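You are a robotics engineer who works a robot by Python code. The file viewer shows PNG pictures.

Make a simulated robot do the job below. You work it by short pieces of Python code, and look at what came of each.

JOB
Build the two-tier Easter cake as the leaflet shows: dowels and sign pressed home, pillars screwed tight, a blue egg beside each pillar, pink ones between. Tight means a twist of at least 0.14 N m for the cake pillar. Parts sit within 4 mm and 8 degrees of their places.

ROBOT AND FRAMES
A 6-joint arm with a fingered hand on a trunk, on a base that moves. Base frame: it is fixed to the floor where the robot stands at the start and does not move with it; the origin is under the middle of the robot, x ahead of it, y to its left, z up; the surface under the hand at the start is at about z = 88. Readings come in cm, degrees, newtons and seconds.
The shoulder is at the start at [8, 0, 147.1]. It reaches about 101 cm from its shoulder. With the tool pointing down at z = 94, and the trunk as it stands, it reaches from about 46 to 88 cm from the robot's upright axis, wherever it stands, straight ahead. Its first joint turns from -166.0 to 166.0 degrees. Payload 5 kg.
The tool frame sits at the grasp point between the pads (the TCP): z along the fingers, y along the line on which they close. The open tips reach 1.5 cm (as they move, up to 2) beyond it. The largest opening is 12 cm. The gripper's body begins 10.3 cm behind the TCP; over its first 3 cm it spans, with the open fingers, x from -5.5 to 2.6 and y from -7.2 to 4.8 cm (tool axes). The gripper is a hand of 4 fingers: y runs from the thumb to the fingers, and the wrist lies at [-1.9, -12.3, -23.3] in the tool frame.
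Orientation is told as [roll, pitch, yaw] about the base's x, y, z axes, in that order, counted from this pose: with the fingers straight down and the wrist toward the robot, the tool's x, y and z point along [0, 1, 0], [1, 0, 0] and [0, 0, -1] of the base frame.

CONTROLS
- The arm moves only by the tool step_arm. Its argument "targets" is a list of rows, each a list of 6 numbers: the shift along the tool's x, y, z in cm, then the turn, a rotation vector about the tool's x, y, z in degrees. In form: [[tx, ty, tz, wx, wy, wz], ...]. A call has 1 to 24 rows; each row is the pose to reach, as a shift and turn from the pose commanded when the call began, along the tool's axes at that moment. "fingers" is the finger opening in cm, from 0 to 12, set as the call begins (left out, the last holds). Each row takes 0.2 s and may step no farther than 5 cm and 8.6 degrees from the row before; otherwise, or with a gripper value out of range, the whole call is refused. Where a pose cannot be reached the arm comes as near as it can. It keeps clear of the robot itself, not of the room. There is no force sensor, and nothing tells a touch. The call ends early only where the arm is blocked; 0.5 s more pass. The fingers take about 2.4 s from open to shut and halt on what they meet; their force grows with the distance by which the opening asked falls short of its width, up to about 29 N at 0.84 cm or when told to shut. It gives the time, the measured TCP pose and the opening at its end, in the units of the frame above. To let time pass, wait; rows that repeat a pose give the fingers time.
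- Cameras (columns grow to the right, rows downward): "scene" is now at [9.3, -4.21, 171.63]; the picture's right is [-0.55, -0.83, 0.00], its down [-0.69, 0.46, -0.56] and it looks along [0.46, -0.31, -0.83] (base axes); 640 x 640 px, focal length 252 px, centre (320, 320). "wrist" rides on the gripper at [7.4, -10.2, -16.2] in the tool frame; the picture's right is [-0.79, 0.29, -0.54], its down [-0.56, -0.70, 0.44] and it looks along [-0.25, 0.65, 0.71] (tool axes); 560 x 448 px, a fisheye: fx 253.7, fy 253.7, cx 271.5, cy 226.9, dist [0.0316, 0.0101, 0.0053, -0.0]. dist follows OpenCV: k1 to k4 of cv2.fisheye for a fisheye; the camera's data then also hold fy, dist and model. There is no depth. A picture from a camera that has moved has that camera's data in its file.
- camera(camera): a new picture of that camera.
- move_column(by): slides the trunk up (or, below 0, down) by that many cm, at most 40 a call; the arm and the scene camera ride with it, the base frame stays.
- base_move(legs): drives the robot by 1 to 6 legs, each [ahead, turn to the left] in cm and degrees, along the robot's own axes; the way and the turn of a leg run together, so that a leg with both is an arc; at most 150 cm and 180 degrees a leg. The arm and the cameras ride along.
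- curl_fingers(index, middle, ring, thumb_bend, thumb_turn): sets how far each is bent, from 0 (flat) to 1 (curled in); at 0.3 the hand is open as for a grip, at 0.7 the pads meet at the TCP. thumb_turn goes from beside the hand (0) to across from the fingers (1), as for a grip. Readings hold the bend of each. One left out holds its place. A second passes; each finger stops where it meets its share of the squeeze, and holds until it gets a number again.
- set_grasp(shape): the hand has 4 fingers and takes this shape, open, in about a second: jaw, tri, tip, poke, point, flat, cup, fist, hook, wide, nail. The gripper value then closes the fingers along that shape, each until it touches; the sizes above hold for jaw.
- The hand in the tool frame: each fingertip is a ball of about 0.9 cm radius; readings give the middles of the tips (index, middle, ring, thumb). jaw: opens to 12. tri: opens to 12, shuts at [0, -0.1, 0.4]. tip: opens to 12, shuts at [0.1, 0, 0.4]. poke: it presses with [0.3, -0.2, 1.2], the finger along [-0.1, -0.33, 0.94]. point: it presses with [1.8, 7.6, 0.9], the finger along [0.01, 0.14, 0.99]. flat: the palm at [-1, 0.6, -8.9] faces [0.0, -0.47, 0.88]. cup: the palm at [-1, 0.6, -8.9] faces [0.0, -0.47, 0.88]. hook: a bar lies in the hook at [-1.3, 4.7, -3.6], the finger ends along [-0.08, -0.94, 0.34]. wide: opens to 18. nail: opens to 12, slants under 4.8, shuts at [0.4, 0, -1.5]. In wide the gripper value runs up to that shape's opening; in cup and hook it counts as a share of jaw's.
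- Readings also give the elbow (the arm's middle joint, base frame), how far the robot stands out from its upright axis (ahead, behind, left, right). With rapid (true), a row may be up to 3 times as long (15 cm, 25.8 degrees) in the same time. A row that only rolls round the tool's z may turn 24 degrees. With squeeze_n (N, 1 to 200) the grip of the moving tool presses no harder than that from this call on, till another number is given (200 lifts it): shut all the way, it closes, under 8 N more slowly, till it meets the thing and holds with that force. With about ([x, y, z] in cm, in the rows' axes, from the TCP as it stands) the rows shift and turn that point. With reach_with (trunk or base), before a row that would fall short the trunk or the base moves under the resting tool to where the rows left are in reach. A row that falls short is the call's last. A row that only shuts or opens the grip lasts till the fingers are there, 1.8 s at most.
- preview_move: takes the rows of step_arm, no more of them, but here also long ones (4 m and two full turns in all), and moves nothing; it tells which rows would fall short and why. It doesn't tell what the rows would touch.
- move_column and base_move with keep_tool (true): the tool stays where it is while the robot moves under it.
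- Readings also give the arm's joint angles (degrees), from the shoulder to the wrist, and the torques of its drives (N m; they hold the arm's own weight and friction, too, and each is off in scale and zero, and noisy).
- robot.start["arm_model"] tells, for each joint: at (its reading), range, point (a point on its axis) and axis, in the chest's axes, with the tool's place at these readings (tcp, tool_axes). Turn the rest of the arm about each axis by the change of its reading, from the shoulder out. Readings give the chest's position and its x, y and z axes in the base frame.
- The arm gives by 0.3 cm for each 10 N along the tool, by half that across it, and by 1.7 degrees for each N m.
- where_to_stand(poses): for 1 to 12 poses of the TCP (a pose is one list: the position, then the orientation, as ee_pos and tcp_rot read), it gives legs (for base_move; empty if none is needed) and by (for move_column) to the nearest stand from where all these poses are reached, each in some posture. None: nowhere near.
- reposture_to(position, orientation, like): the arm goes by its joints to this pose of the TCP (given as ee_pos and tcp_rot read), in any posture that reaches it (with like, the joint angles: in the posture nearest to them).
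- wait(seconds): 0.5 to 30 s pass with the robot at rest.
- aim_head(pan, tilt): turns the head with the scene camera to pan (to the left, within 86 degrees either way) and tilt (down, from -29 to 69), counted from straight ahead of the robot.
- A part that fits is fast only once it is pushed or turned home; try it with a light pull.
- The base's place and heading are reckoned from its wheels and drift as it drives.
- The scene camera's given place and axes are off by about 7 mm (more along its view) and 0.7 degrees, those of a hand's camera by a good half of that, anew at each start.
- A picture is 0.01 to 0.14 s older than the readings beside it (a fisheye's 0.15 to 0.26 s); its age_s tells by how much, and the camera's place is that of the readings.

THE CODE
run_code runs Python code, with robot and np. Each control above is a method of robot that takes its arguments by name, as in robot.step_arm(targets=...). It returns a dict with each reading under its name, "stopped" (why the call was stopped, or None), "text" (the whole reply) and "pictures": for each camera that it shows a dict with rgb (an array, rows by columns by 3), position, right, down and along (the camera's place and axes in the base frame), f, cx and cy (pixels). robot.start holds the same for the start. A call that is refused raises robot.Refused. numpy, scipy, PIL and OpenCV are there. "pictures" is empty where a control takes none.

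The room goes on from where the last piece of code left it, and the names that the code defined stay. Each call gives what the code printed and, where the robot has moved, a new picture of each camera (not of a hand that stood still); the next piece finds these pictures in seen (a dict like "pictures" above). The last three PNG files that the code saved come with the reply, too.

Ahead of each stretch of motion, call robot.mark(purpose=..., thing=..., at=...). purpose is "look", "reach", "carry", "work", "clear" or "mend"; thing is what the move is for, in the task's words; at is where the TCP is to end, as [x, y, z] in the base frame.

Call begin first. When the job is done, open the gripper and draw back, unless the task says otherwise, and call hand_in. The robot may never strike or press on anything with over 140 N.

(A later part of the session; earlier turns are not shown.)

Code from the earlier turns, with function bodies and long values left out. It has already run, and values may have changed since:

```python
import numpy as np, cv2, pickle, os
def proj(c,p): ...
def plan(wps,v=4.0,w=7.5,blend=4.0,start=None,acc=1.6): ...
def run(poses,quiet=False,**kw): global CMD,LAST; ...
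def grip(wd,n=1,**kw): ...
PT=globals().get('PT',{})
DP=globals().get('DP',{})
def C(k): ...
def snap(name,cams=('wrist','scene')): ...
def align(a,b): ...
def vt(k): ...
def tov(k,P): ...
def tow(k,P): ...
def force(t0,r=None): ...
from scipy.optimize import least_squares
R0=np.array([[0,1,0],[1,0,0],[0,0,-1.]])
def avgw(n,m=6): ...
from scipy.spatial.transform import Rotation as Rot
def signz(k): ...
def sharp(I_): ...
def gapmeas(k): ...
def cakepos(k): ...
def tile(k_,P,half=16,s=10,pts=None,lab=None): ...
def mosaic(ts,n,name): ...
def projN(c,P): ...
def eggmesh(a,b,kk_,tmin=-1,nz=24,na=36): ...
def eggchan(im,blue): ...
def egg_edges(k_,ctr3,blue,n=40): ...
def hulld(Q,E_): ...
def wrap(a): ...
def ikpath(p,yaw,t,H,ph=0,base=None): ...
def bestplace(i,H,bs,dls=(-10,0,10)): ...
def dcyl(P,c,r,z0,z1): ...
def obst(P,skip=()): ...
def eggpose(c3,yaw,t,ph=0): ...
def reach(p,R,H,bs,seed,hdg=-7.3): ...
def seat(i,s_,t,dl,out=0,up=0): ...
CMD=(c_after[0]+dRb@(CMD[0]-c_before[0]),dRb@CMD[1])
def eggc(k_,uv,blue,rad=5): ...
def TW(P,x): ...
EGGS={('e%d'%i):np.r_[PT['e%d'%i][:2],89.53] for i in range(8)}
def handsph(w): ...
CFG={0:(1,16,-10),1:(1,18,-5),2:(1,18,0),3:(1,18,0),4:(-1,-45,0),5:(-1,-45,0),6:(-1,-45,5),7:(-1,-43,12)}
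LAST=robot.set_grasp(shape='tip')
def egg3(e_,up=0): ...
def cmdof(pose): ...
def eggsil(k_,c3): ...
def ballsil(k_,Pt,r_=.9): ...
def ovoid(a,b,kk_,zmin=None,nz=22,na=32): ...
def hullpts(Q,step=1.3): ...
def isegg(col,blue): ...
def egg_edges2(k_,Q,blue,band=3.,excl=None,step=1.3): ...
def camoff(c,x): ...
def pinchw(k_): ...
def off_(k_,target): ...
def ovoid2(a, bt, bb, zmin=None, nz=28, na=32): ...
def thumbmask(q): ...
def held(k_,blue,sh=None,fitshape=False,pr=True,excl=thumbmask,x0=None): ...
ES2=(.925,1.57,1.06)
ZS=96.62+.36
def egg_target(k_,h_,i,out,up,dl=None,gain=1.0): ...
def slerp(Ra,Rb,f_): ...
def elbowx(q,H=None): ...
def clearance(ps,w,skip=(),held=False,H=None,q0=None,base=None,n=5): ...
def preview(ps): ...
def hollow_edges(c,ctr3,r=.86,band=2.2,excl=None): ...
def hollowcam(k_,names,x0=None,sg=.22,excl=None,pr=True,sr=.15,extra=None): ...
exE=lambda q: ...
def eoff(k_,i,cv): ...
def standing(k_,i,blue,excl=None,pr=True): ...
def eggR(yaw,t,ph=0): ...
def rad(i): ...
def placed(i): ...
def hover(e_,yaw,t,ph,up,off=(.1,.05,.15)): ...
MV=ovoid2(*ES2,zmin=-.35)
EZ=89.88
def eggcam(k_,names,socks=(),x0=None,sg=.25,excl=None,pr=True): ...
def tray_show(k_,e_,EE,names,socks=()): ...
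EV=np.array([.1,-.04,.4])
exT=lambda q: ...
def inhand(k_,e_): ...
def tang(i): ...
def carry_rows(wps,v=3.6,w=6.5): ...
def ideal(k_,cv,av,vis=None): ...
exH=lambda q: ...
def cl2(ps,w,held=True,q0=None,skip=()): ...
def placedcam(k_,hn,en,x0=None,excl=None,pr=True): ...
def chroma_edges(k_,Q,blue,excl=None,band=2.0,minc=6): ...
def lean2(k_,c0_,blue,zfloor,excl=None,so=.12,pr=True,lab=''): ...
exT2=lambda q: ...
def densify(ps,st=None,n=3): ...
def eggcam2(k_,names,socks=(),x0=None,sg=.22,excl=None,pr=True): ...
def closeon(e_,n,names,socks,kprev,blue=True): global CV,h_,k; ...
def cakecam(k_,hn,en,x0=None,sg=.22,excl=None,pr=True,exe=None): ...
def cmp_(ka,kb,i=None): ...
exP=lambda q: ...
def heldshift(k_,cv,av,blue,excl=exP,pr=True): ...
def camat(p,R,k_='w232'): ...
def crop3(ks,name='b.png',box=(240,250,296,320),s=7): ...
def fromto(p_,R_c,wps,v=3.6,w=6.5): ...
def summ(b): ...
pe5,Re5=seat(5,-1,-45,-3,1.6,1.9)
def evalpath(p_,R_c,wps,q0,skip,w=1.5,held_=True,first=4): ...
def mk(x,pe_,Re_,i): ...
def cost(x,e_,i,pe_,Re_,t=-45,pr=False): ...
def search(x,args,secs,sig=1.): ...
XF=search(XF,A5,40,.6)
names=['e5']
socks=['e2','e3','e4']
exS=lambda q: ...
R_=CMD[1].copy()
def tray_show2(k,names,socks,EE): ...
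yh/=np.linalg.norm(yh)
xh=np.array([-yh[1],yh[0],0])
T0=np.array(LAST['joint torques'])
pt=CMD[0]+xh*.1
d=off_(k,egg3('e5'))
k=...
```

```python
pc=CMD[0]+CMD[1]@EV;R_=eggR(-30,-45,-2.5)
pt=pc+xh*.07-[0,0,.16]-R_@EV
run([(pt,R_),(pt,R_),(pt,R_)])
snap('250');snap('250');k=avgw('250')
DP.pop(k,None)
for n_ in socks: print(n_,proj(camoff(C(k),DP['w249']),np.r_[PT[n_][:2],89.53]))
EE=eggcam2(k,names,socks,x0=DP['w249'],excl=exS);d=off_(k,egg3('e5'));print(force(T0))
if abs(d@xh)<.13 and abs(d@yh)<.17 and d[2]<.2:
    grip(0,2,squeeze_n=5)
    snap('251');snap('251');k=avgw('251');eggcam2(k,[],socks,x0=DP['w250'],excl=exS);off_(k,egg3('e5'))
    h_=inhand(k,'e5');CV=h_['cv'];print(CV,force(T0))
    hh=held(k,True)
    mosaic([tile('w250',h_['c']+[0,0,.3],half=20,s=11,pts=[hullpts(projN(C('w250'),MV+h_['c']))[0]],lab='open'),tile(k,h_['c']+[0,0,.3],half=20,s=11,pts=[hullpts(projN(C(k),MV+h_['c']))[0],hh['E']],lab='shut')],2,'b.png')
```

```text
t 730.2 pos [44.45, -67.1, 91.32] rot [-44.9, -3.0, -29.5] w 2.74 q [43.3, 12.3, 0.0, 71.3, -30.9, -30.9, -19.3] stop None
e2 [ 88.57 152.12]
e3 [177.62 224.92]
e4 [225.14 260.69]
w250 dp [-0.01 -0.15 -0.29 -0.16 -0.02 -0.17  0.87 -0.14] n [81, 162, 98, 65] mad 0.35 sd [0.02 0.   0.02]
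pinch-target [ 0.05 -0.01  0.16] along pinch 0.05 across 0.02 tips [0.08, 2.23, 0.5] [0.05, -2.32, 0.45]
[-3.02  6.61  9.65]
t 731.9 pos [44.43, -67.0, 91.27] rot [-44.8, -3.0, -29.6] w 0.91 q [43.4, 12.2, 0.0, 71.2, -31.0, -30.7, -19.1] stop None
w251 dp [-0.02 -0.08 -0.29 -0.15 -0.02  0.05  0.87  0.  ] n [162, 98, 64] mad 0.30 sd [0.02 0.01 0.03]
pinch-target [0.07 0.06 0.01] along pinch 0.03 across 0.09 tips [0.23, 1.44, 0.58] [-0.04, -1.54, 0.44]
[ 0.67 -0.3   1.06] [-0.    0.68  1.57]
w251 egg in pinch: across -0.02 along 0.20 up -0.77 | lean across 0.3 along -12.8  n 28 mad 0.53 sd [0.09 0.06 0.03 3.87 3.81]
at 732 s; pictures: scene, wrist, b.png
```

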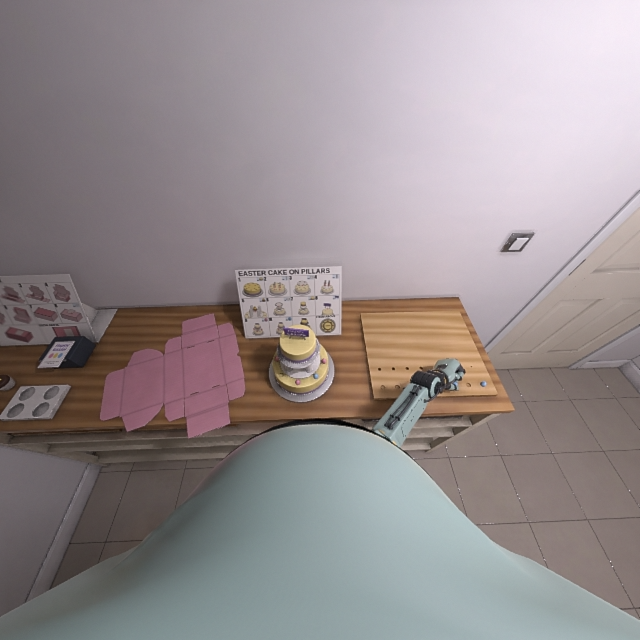

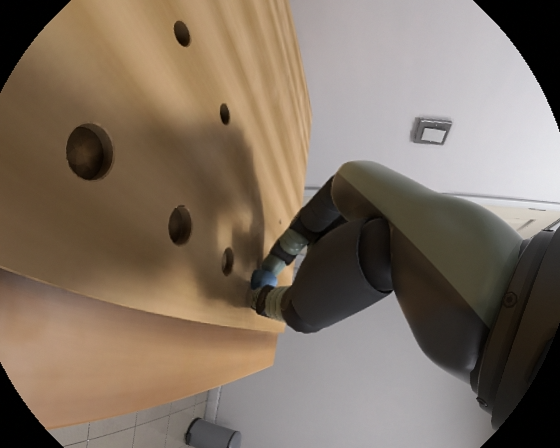

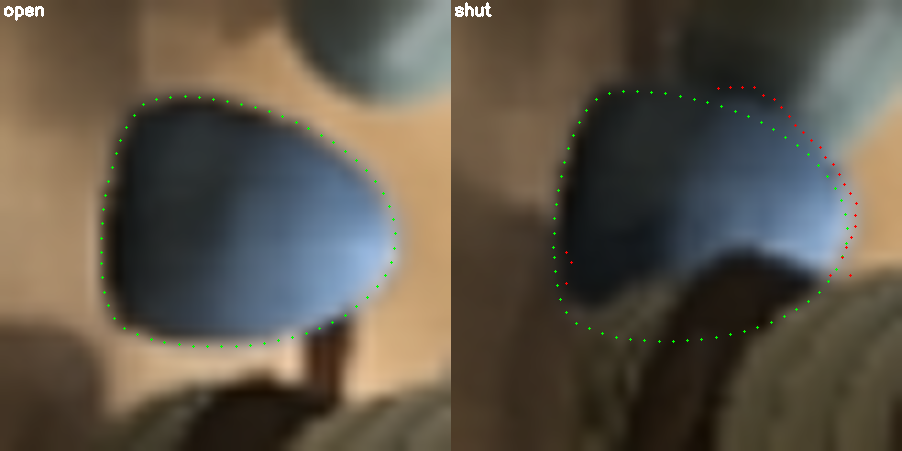

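```python
EGGS.pop('e5');CFG[5]=(-1,-45,-3)
pe,Re=egg_target(k,h_,5,1.6,2.0);pf,Rf=egg_target(k,h_,5,0,0);print(pe,pf,PT['E5'],rad(5),pe5)
x=XF.copy();x[1:6]=[43.2,-40,99.5,-42,-43]
ps=carry_rows(mk(x,pe,Re,5));dn=densify(ps[2:])
q=clearance(dn,1.5,held=True,n=10);clearance([(pf,Rf)],2.8,q0=q,n=7);print(len(ps))
preview(ps)
print(np.array([np.r_[p,Rot.from_matrix(R@R0.T).as_euler('xyz',degrees=True)] for p,R in ps]).round(1))
```

```text
[ 55.33  -2.45 100.36] [56.19 -3.8  98.36] [56.58 -4.02 96.63] [-0.54  0.84  0.  ] [ 55.65  -2.47 100.07]
rows 88 margin 9 elbow 3.0 step 2 [-43. -14.   0. 115. -43. -62.  -4.] [('plate', (1.36, 81, 14)), ('base', (1.54, 81, 40)), ('tray', (1.84, 0, 40)), ('stud', (2.51, 81, 40)), ('pill', (2.62, 81, 14)), ('top', (2.81, 49, 5)), ('sign', (4.94, 49, 5)), ('P4', (5.01, 56, 0)), ('P6', (5.19, 87, 0)), ('P3', (7.69, 47, 1))]
rows 1 margin 35 elbow 3.4 step 0 [-39. -14.   0. 112. -43. -58.  -4.] [('base', (0.42, 0, 6)), ('stud', (0.77, 0, 0)), ('pill', (1.17, 0, 14)), ('plate', (1.22, 0, 15)), ('top', (2.3, 0, 14)), ('P4', (2.95, 0, 6)), ('P6', (3.13, 0, 0))]
32
preview: every row is in reach
fingertips at the last pose, as now bent (base frame): [[56.8, -1.7, 100.1], [53.0, 0.6, 105.8], [53.1, -0.4, 107.9], [54.2, -3.3, 100.2]]
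[[ 44.1 -67.2  91.7 -45.   -2.5 -30. ]
 [ 44.1 -67.2  92.5 -45.   -2.5 -30. ]
 [ 44.1 -67.2  93.6 -45.   -2.5 -30. ]
 [ 44.  -66.1  95.6 -44.9  -2.5 -30.4]
 [ 43.9 -62.7  96.1 -44.7  -2.4 -32. ]
 [ 43.8 -59.2  96.6 -44.4  -2.4 -33.5]
 [ 43.7 -55.7  97.2 -44.1  -2.3 -35.1]
 [ 43.6 -52.2  97.7 -43.9  -2.3 -36.6]
 [ 43.5 -48.6  98.2 -43.6  -2.2 -38.2]
 [ 43.4 -45.1  98.7 -43.4  -2.1 -39.7]
 [ 43.3 -41.6  99.3 -43.1  -2.  -41.3]
 [ 43.3 -38.1  99.8 -42.3  -1.9 -41.2]
 [ 43.5 -34.6 100.5 -41.2  -1.9 -39.8]
 [ 43.7 -31.1 101.1 -40.   -1.8 -38.4]
 [ 43.8 -27.6 101.7 -38.8  -1.8 -37. ]
 [ 44.  -24.1 102.3 -37.6  -1.8 -35.5]
 [ 44.2 -20.6 103.  -36.4  -1.9 -34.1]
 [ 44.4 -17.1 103.6 -35.2  -1.9 -32.7]
 [ 44.9 -13.8 103.8 -34.3  -2.  -29.6]
 [ 45.7 -11.3 103.6 -34.   -1.9 -23.2]
 [ 46.6  -8.7 103.3 -33.7  -1.9 -16.8]
 [ 47.5  -6.1 103.  -33.3  -1.9 -10.4]
 [ 48.4  -3.6 102.7 -33.   -1.9  -4. ]
 [ 49.7  -2.2 102.4 -33.7  -2.2   2.3]
 [ 50.6  -1.8 102.2 -36.2  -2.8   8.3]
 [ 51.8  -1.7 102.  -38.8  -3.   14.3]
 [ 53.   -1.6 101.7 -41.4  -3.   20.4]
 [ 54.1  -1.5 101.5 -43.8  -2.7  26. ]
 [ 54.9  -1.8 101.  -45.   -2.5  28.8]
 [ 55.3  -2.5 100.4 -45.   -2.5  28.8]
 [ 55.3  -2.5 100.4 -45.   -2.5  28.8]
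 [ 55.3  -2.5 100.4 -45.   -2.5  28.8]]
at 732 s; pictures: scene, wrist
```

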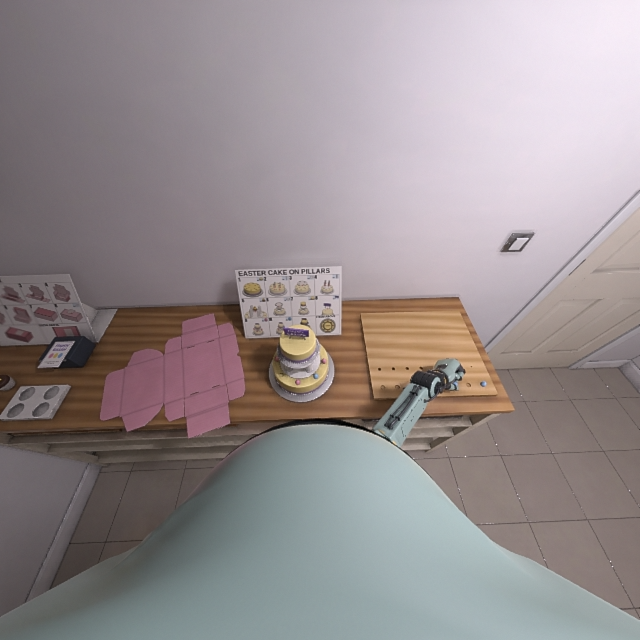

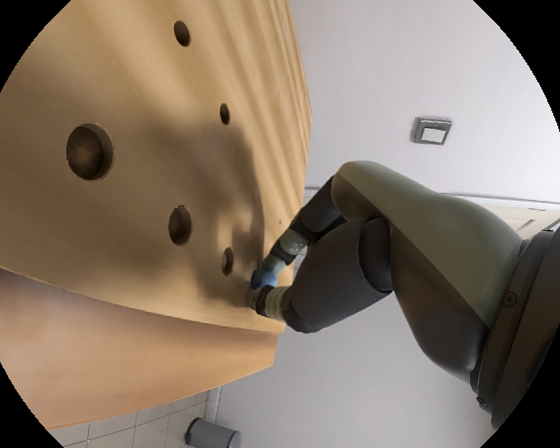

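```python
robot.mark(purpose='carry',thing='blue egg',at=[float(v) for v in pf])
run(ps+[ps[-1]])
snap('252');snap('252');k=avgw('252')
for n_ in ['E%d'%i for i in range(8)]: print(n_,proj(C(k),PT[n_]))
print(LAST['fingertips'])
cmp_('w251',k,5)
```

```text
t 739.1 pos [55.33, -2.24, 100.52] rot [-45.1, -2.8, 29.0] w 0.44 q [-42.9, -13.8, 0.0, 115.3, -43.6, -62.1, -3.8] stop None
E0 [277.21 298.29]
E1 [270.63 342.06]
E2 [255.68 379.37]
E3 [235.87 392.76]
E4 [223.   357.67]
E5 [235.1 285.6]
E6 [259.19 248.94]
E7 [274.05 261.27]
[[0.18, 1.38, 0.63], [-1.09, -0.43, -6.34], [-3.43, -0.52, -7.23], [-0.04, -1.54, 0.44]]
at 739 s; pictures: scene, wrist, b.png
```

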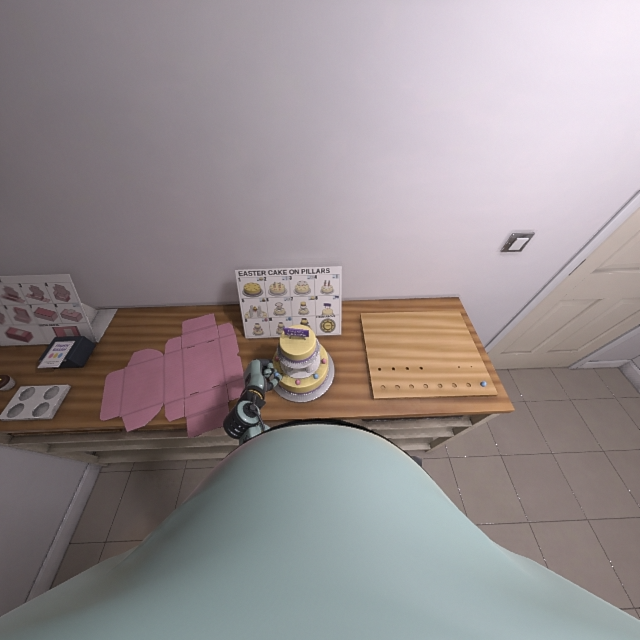

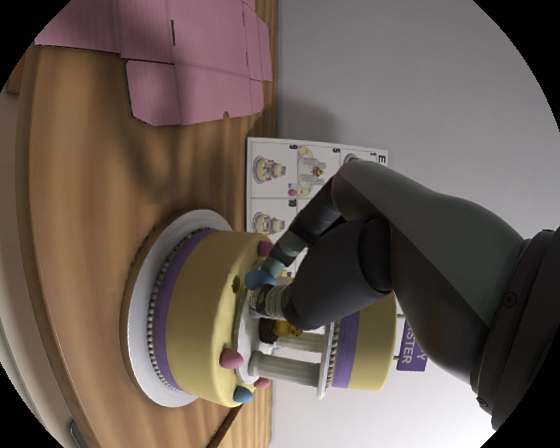

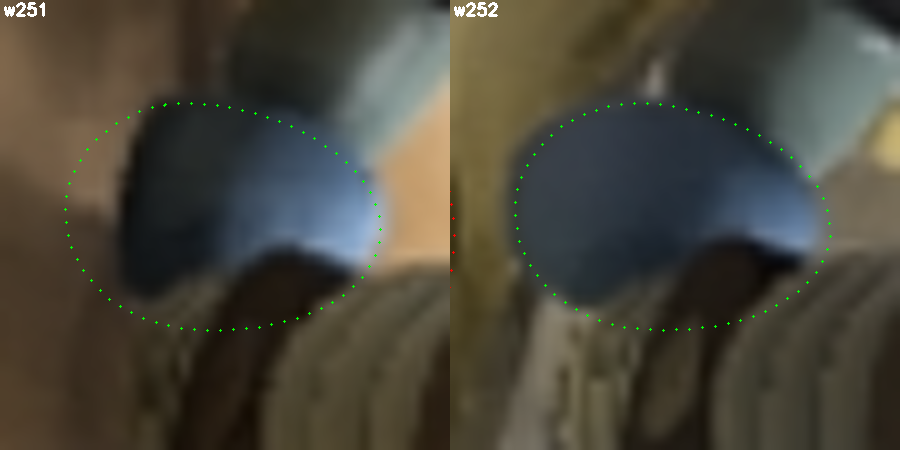

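```python
EE=cakecam(k,['E5'],[4,3],sg=.22)
def held2(k_,cv,av,blue,excl,pr=True):
    R_=vt(k_)[1];yh=R_[:,1]*[1,1,0];yh/=np.linalg.norm(yh);xh=np.array([-yh[1],yh[0],0]);B=np.c_[xh,yh,[0,0,1]];c0_=tow(k_,cv);x=np.zeros(6)
    def mesh(x):
        ax=B@np.array([np.tan(np.radians(x[3])),np.tan(np.radians(x[4])),1]);ax/=np.linalg.norm(ax)
        return c0_+B@x[:3]+ovoid2(*ES2)@align(np.array([0,0,1.]),ax).T,ax
    for band in(2.6,2,2):
        E_=chroma_edges(k_,projN(C(k_),mesh(x)[0]),blue,band=band,excl=excl)
        s=least_squares(lambda x:np.r_[(hulld(projN(C(k_),mesh(x)[0]),E_)-x[5])/.35,(x[0]+.9*np.radians(x[3]))/.07,(x[1]+.9*np.radians(x[4]))/.15,x[2]/.25,x[3]/4,x[4]/8,x[5]/.25],x,loss='soft_l1');x=s.x
    Mw,ax=mesh(x);c_=c0_+B@x[:3]
    if pr: print(k_,'shift across %.2f along %.2f up %.2f | lean across %.1f along %.1f grow %.2f'%tuple(x),'n',len(E_),'mad %.2f'%np.median(abs(s.fun)),'sd',np.sqrt(np.diag(np.linalg.inv(s.jac.T@s.jac)))[:5])
    return dict(x=x,c=c_,ax=ax,E=E_,sil=hullpts(projN(C(k_),Mw))[0],cv=tov(k_,c_),av=R_.T@ax)
exH2=lambda q:(q[1]>288.5 and q[0]>249) or (q[1]>281 and q[0]>259) or (q[0]>260.5 and q[1]<276.5 and q[0]<275.5)
hh=held2(k,CV,h_['av'],True,exH2)
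print('ideal axis world',vt(k)[1]@h_['av'],'fit',hh['ax'])
mosaic([tile(k,hh['c']+[0,0,.3],half=24,s=14,pts=[hh['sil'],hh['E']],lab='held')],1,'b.png')
d=eoff(k,5,hh['cv'])
```

```text
w252 dp [-0.01 -0.31 -0.15 -0.23  0.01  0.41] n [44, 74, 61] mad 0.34
w252 shift across 0.03 along 0.02 up -0.09 | lean across -1.2 along -1.2 grow 0.12 n 38 mad 0.24 sd [0.08 0.05 0.04 3.4  2.34]
ideal axis world [0.   0.01 1.  ] fit [-0.01 -0.03  1.  ]
egg-seat [-1.13  1.3   2.17] along -0.34 across 1.69
at 739 s; pictures: c.png, b.png
```

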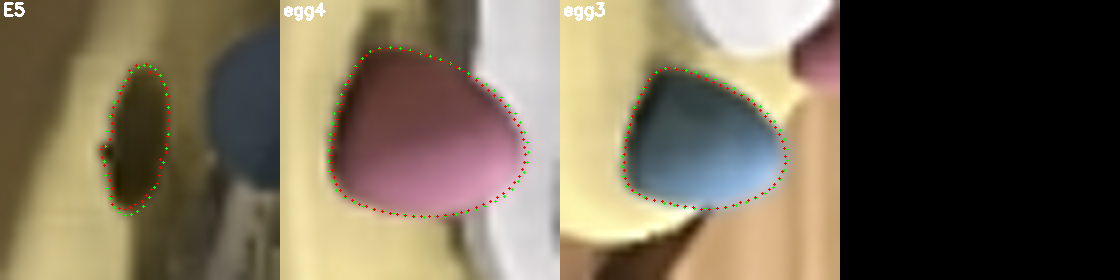

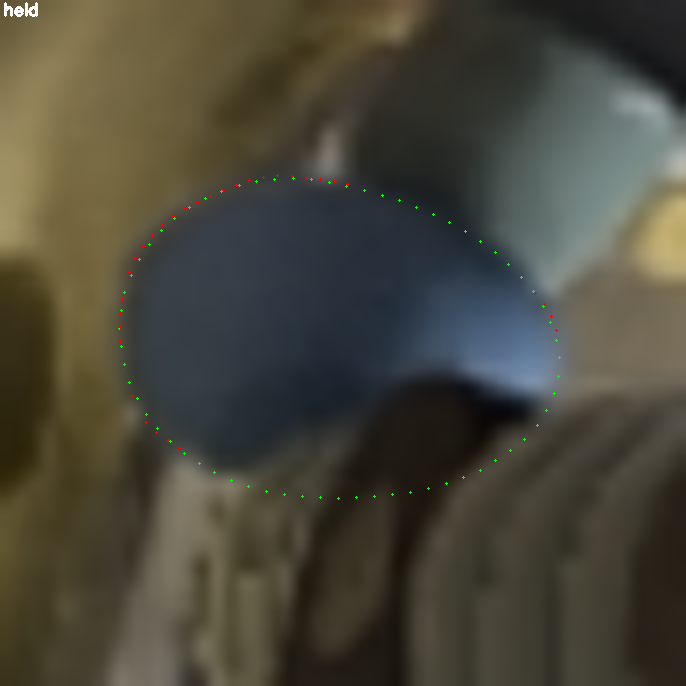

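```python
CV=hh['cv'];h_['av']=hh['av']
R_=CMD[1].copy();c0=CMD[0].copy();pt=c0-d+[0,0,.72]
st=[(c0-d*[.55,.55,0]-[0,0,.35],R_),(c0-d*[.95,.95,1]+[0,0,1.25],R_),(pt,R_),(pt,R_),(pt,R_)]
clearance(st,1.5,n=6)
run(st)
snap('253');snap('253');k=avgw('253')
exE5=lambda q:np.hypot((q[0]-260.5)/17.5,(q[1]-280.5)/13.2)<1 or (243<q[0]<330 and 290.5<q[1]<340)
EE=cakecam(k,['E5'],[4,3],x0=DP['w252'],sg=.15,excl=exE5)
d=eoff(k,5,CV);print(LAST['fingertips'])
cmp_('w252',k,5)
```

```text
rows 5 margin 33 elbow 3.7 step 2 [-39. -13.   0. 112. -42. -58.  -5.] [('plate', (0.47, 1, 20)), ('stud', (0.93, 4, 0)), ('base', (1.0, 4, 6)), ('pill', (1.22, 4, 14)), ('top', (1.64, 1, 14)), ('P6', (3.55, 2, 0))]
t 740.2 pos [56.47, -3.6, 99.08] rot [-45.1, -2.8, 29.0] w 0.44 q [-39.5, -13.5, 0.0, 112.8, -42.4, -58.1, -4.9] stop None
w253 dp [-0.02 -0.33 -0.07 -0.21 -0.01  0.53] n [32, 81, 66] mad 0.34
egg-seat [-0.02  0.09  0.84] along 0.03 across 0.08
[[0.18, 1.38, 0.63], [-1.09, -0.43, -6.34], [-3.43, -0.52, -7.23], [-0.04, -1.54, 0.44]]
at 740 s; pictures: scene, wrist, c.png, b.png
```

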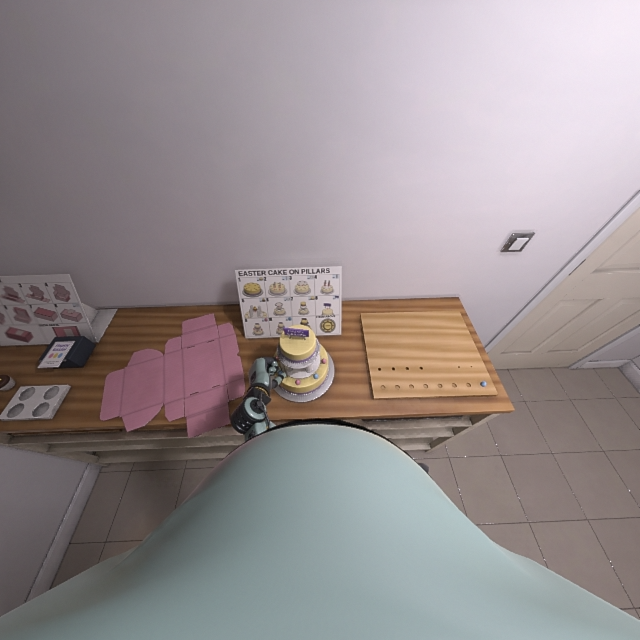

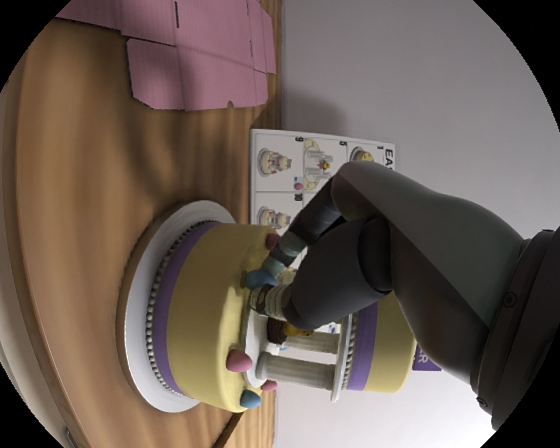

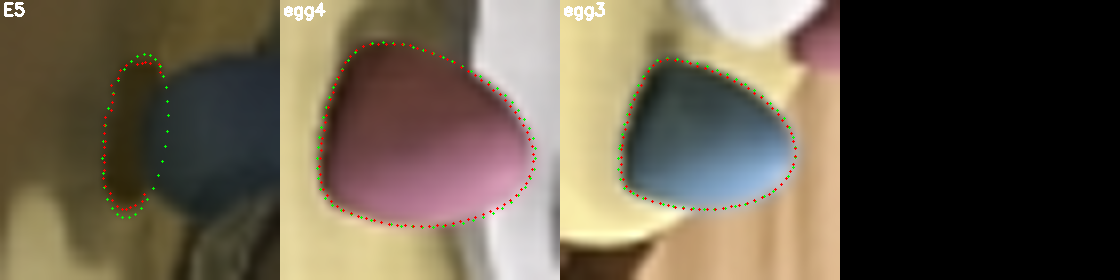

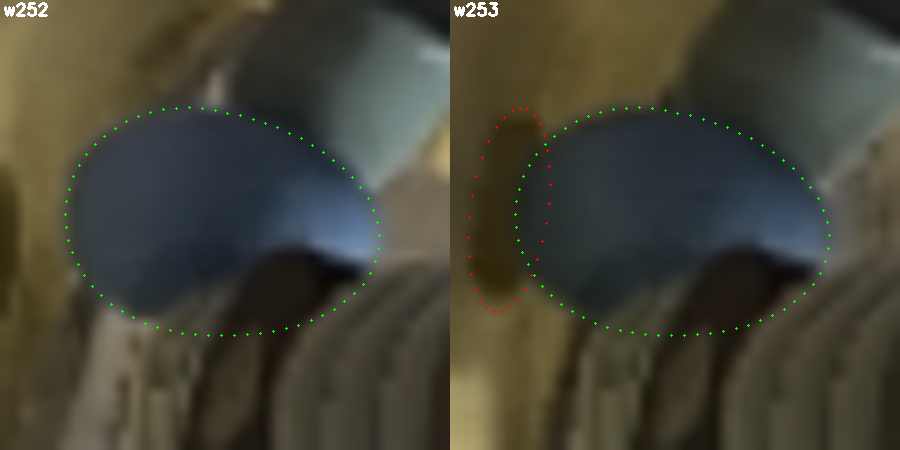

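```python
d=np.array([-.02,.07,.83]);c0=CMD[0].copy();T0=np.array(LAST['joint torques'])
pt=c0-d
run([(c0-d*[1,1,.5],R_),(pt,R_),(pt,R_),(pt,R_)])
print(force(T0))
snap('254');snap('254');k=avgw('254')
EE=cakecam(k,[],[4,3],x0=DP['w253'],sg=.1,excl=exE5)
d=eoff(k,5,CV);print(LAST['fingertips'])
cmp_('w253',k,5)
```

```text
t 741.1 pos [56.46, -3.75, 98.3] rot [-45.1, -2.8, 29.0] w 0.44 q [-39.3, -13.6, 0.0, 111.4, -43.0, -56.9, -3.8] stop None
[ 4.49 -0.77 -3.16]
w254 dp [-0.16 -0.19 -0.05 -0.18 -0.01  0.57] n [82, 66] mad 0.26
egg-seat [-0.06  0.09  0.03] along -0.01 across 0.11
[[0.18, 1.38, 0.63], [-1.09, -0.43, -6.34], [-3.43, -0.52, -7.23], [-0.04, -1.54, 0.44]]
at 741 s; pictures: scene, wrist, c.png, b.png
```

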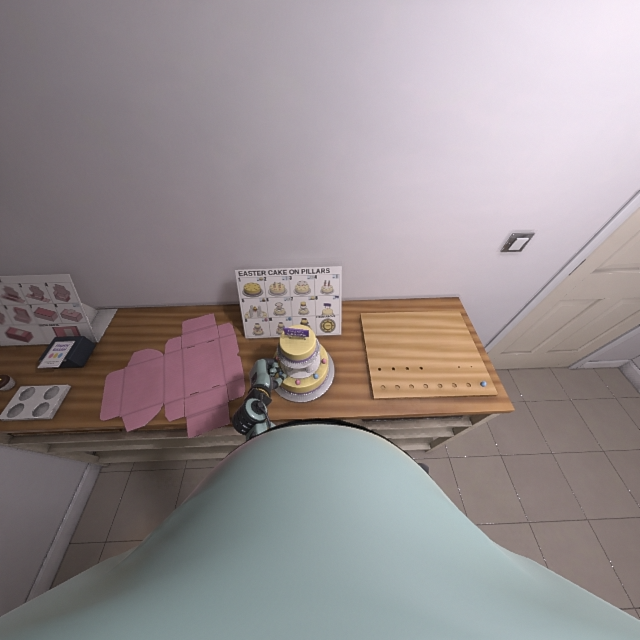

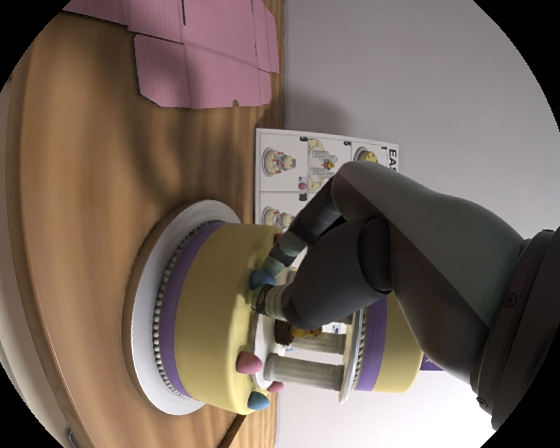

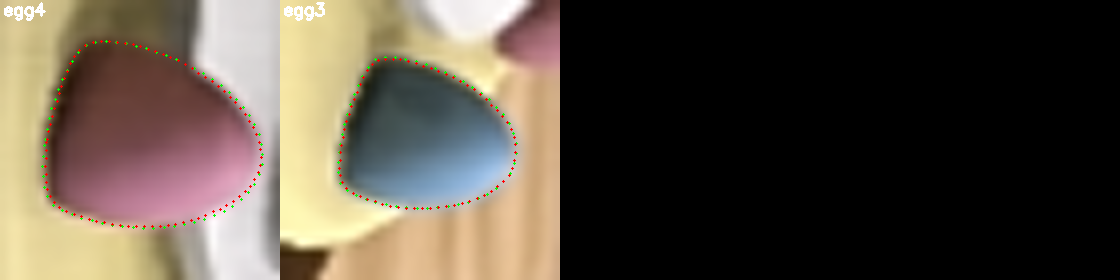

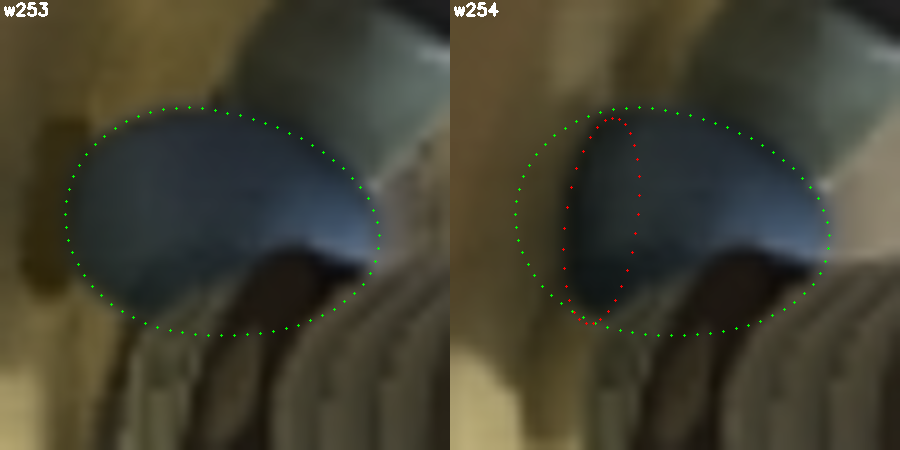

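```python
T0=np.array(LAST['joint torques']);pt=CMD[0]-[-.03,.05,.1]
run([(pt,R_),(pt,R_),(pt,R_)])
print(force(T0))
snap('255');snap('255');k=avgw('255')
EE=cakecam(k,[],[4,3],x0=DP['w254'],sg=.1,excl=exE5)
d=eoff(k,5,CV);print(LAST['fingertips'])
cmp_('w254',k,5)
```

```text
t 742.2 pos [56.51, -3.65, 98.27] rot [-45.1, -2.9, 29.0] w 0.68 q [-39.3, -13.5, 0.0, 111.2, -43.0, -56.8, -3.7] stop None
[-6.25  0.55  7.13]
w255 dp [-0.31 -0.22 -0.03 -0.17 -0.    0.59] n [82, 66] mad 0.25
egg-seat [-0.09  0.19  0.  ] along 0.01 across 0.21
[[0.2, 1.44, 0.54], [-1.15, -0.31, -6.47], [-3.31, -0.67, -7.4], [-0.23, -1.5, 0.38]]
at 742 s; pictures: scene, wrist, c.png, b.png
```

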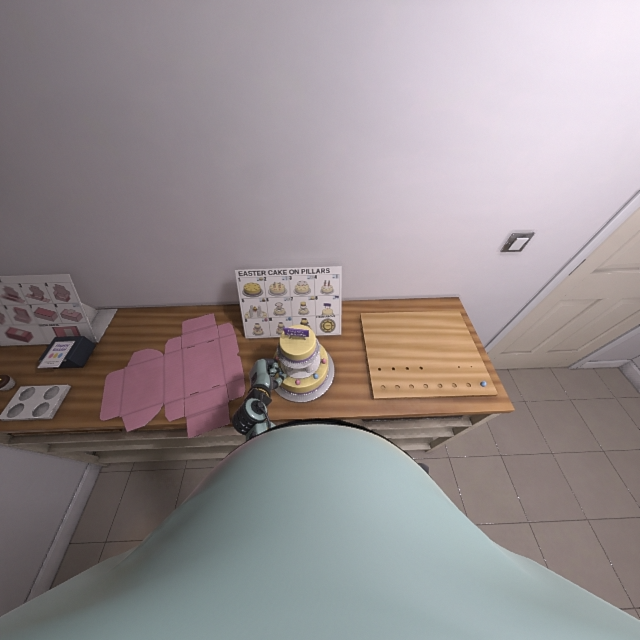

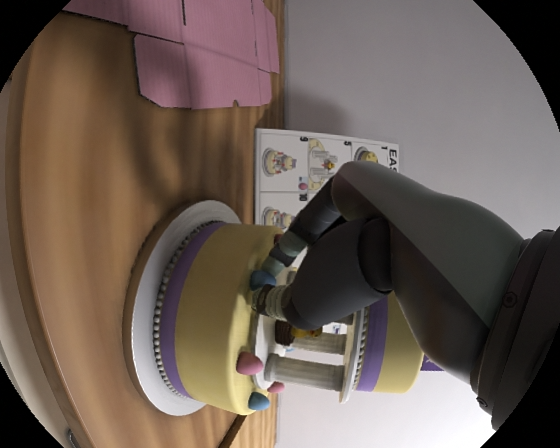

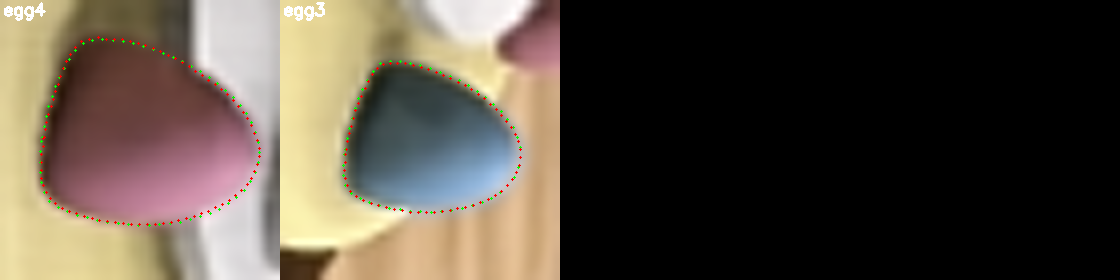

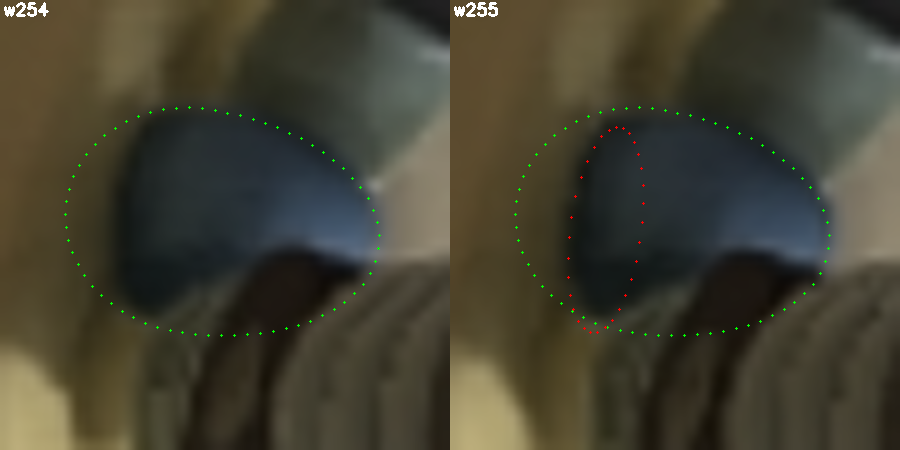

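```python
robot.mark(purpose='clear',thing='blue egg',at=[float(v) for v in CMD[0]])
grip(2.8,1);placed(5)
snap('256');snap('256');k=avgw('256');EE=cakecam(k,[],[4,3,5],x0=DP['w253'],sg=.12,excl=exS);print(force(T0))
ts_=[]
for kk,c_,zf,bl,lab in [('w250',np.r_[PT['e5'][:2],EZ],89.53,True,'tray e5'),(k,np.r_[PT['E5'][:2],ZS],96.62,True,'E5'),(k,np.r_[PT['E4'][:2],ZS],96.62,False,'E4'),(k,np.r_[PT['E3'][:2],ZS],96.62,True,'E3')]:
    r_=lean2(kk,c_,bl,zf,excl=exS,lab=lab);ts_.append(tile(kk,c_+[0,0,.5],half=19,s=10,pts=[r_['ideal'],r_['E']],lab=lab))
mosaic(ts_,2,'b.png')
```

```text
t 743.9 pos [56.51, -3.66, 98.24] rot [-45.1, -2.8, 29.0] w 2.79 q [-39.3, -13.5, 0.0, 111.2, -43.0, -56.8, -3.8] stop None
w256 dp [-0.2  -0.37 -0.1  -0.13 -0.04  0.55] n [82, 67, 81] mad 0.27
[-1.09 -0.79  1.12]
w250 tray e5 offset [0.02 0.05 0.03] lean xy [-2.1 -4.9] sideways -2.3±0.7 away 4.8±3.3 view [ 0.03 -1.  ] grow -0.27 n 82 mad 0.23
w256 E5 offset [ 0.03  0.01 -0.03] lean xy [-1.8 -1.5] sideways -2.2±0.7 away -0.8±2.6 view [ 0.87 -0.49] grow -0.09 n 80 mad 0.19
w256 E4 offset [ 0.12 -0.12 -0.08] lean xy [ 0.2 -3.3] sideways -2.0±0.8 away 2.6±2.9 view [ 0.66 -0.75] grow -0.06 n 81 mad 0.29
w256 E3 offset [ 0.03 -0.06 -0.01] lean xy [-1.2  1. ] sideways -0.4±1.0 away -1.5±6.9 view [ 0.56 -0.83] grow -0.11 n 66 mad 0.13
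at 744 s; pictures: scene, wrist, c.png, b.png
```

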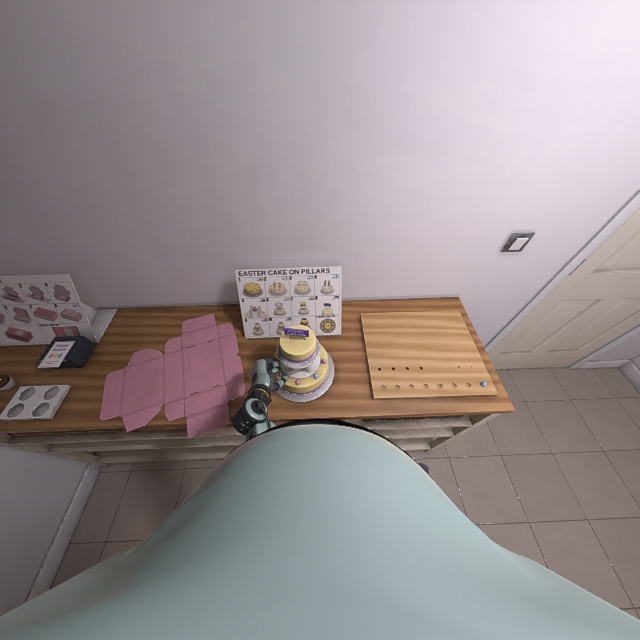

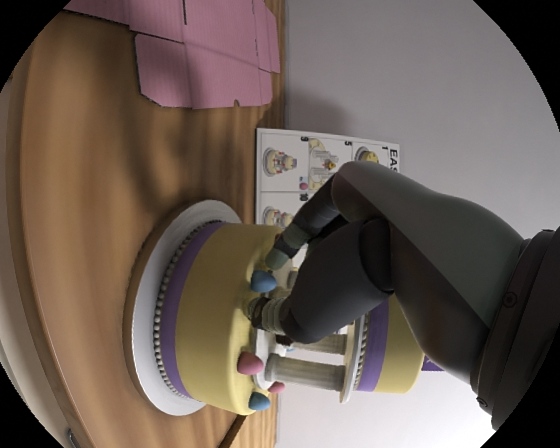

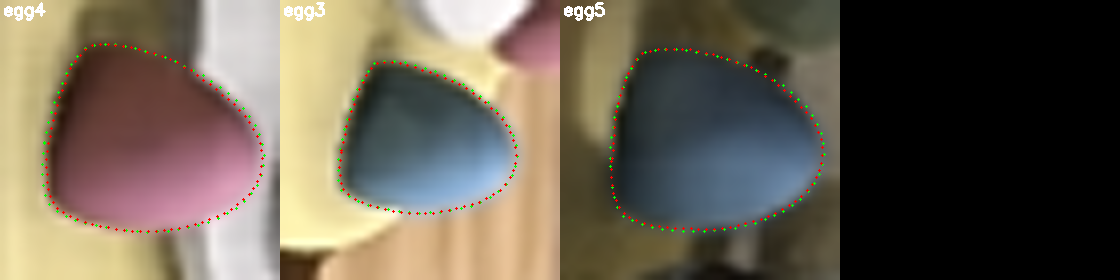

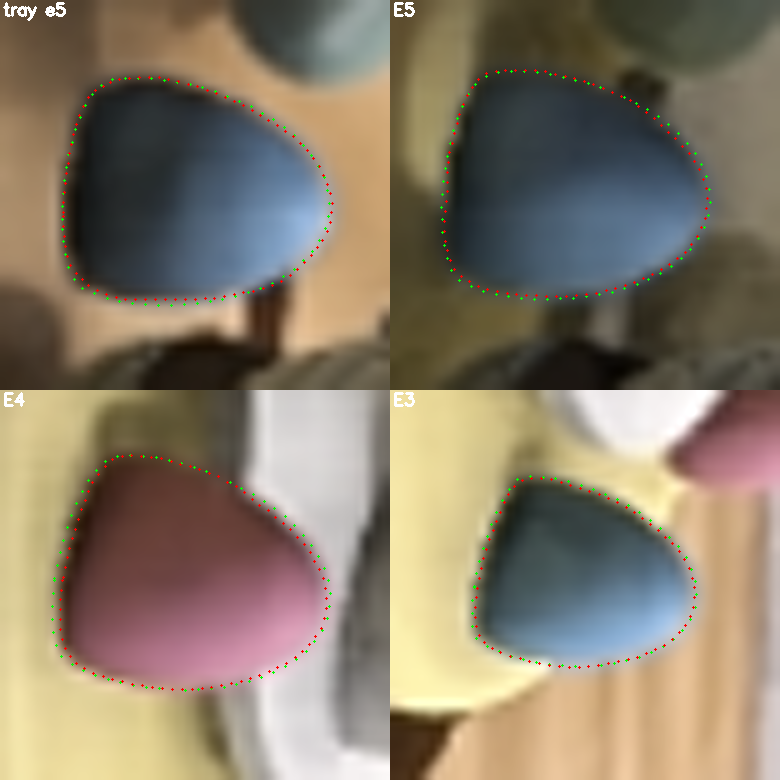

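```python
HG=1.32;p0,Rc=CMD[0].copy(),CMD[1].copy();yaw=-30;t7=-43
wps=[(p0+rad(5)*2.6+[0,0,1.9],Rc),(np.array([48.6,-1.5,102.6]),eggR(0,-32.8,-2)),(np.array([44.4,-14.7,104.]),eggR(-31.7,-34.4,-2)),(np.array([43.2,-40,100.]),eggR(-38,-41,-2)),hover('e7',yaw,t7,-2.5,5.5,off=(-.25,-.1,.2)),hover('e7',yaw,t7,-2.5,1.4,off=(-.25,-.1,.2))]
st0=(p0+rad(5)*.35+[0,0,.55],Rc)
ps=[st0]+plan(wps,v=3.8,w=6.8,blend=2.0,start=st0);dn=densify(ps)
q=clearance(dn,2.9,n=10);preview(ps);print(len(ps))
mg,ex,b,q=cl2(dn[6:],2.9,held=False);print(mg,ex,summ(b))
clearance([hover('e7',yaw,t7,-2.5,0,off=(0,0,0))],2.9,skip=('e7',),q0=q)
```

```text
rows 91 margin 9 elbow 2.1 step 3 [ 52.  26.   0.  53. -18. -25. -34.] [('base', (0.59, 0, 6)), ('P5', (0.72, 0, 6)), ('stud', (1.0, 0, 0)), ('plate', (1.22, 0, 20)), ('e7', (1.27, 90, 0)), ('pill', (1.39, 0, 14)), ('tray', (1.96, 90, 6)), ('top', (2.3, 0, 14)), ('P6', (3.0, 0, 0)), ('P4', (3.2, 0, 6))]
preview: every row is in reach
fingertips at the last pose, as now bent (base frame): [[44.7, -79.2, 92.4], [43.8, -74.8, 97.7], [42.8, -75.5, 99.8], [40.5, -76.8, 92.5]]
31
8.689429931801712 2.1479706685731603 {'e7': 1.3, 'plate': 1.7, 'P5': 2.1, 'base': 2.6, 'top': 2.9, 'pill': 3.4}
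rows 1 margin 39 elbow 21.8 step 0 [ 52.  28.   0.  49. -21. -22. -30.] [('tray', (0.36, 0, 6)), ('leaf', (18.85, 0, 3)), ('top', (31.67, 0, 33)), ('plate', (31.97, 0, 33)), ('sign', (32.94, 0, 33))]
at 744 s; pictures: scene, wrist
```

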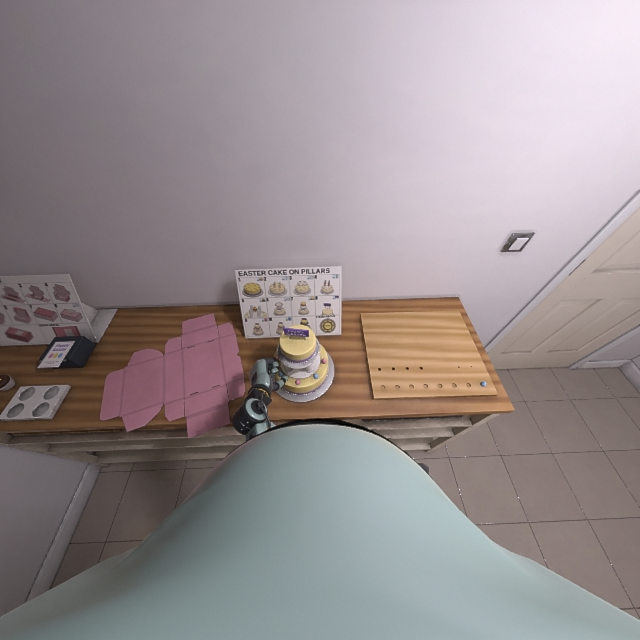

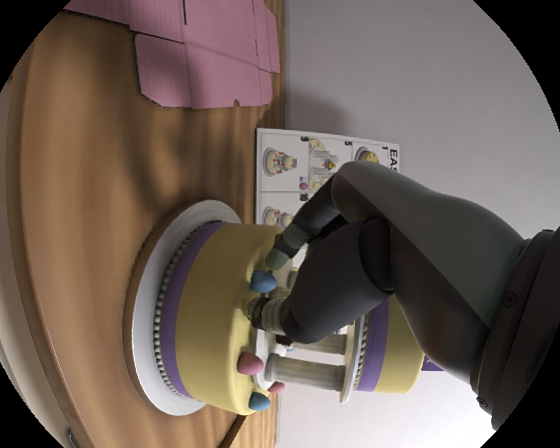

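```python
robot.mark(purpose='reach',thing='blue egg',at=[float(v) for v in ps[-1][0]])
run(ps+[ps[-1]]*3)
snap('257');snap('257');k=avgw('257')
for n_ in ['e%d'%i for i in range(3,8)]: print(n_,proj(camoff(C(k),DP['w244']),np.r_[PT[n_][:2],89.53]))
```

```text
t 751.4 pos [42.81, -78.03, 92.76] rot [-42.5, -2.8, -29.7] w 2.72 q [52.2, 26.8, 0.0, 52.8, -16.7, -24.6, -34.7] stop None
e3 [-82.19  49.27]
e4 [ 55.42 160.73]
e5 [147.89 225.57]
e6 [203.09 260.24]
e7 [236.48 279.63]
at 751 s; pictures: scene, wrist
```

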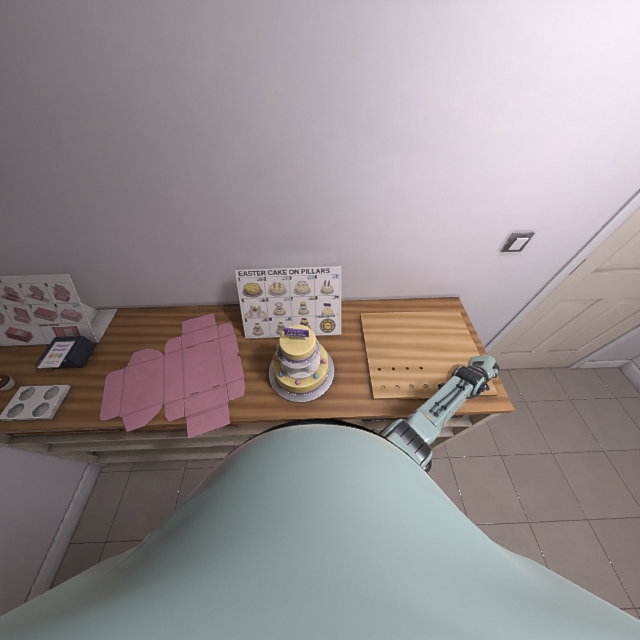

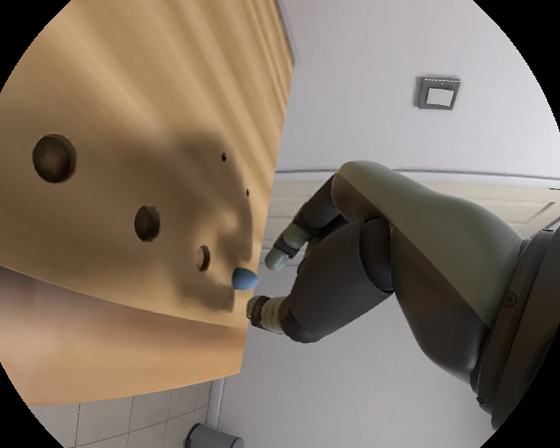

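```python
names=['e7'];socks=['e4','e5','e6']
EE=eggcam2(k,names,socks,x0=DP['w244'],excl=exS);d=off_(k,egg3('e7'));tray_show2(k,names,socks,EE)
if np.abs(d[:2]).max()<.6 and 1.0<d[2]<1.9:
    pt=CMD[0]-d+[0,0,.03];R_=CMD[1].copy();T0=np.array(LAST['joint torques'])
    robot.mark(purpose='reach',thing='blue egg',at=[float(v) for v in pt])
    run([(CMD[0]-d*[.9,.9,.5],R_),(pt,R_),(pt,R_),(pt,R_)])
    print(force(T0))
    snap('258');snap('258');k=avgw('258');EE=eggcam2(k,names,socks,x0=DP['w257'],excl=exS);d=off_(k,egg3('e7'));tray_show2(k,names,socks,EE)
```

```text
w257 dp [-0.11 -0.15 -0.21 -0.1   0.05 -0.2   0.88 -0.08] n [80, 144, 97, 52] mad 0.24 sd [0.03 0.01 0.02]
pinch-target [ 0.01 -0.22  1.4 ] along pinch 0.11 across -0.18 tips [0.06, 2.4, 0.54] [0.02, -2.45, 0.34]
t 752.4 pos [42.75, -77.69, 91.37] rot [-42.5, -2.8, -29.7] w 2.72 q [52.1, 27.2, 0.0, 49.6, -18.9, -22.1, -32.2] stop None
[-0.3  -1.08 -0.42]
w258 dp [-0.08 -0.05 -0.22 -0.1  -0.01 -0.2   0.87 -0.17] n [80, 153, 97, 56] mad 0.30 sd [0.02 0.01 0.02]
pinch-target [-0.02  0.13  0.02] along pinch -0.08 across 0.10 tips [0.06, 2.4, 0.54] [0.02, -2.45, 0.34]
at 752 s; pictures: scene, wrist, b.png
```

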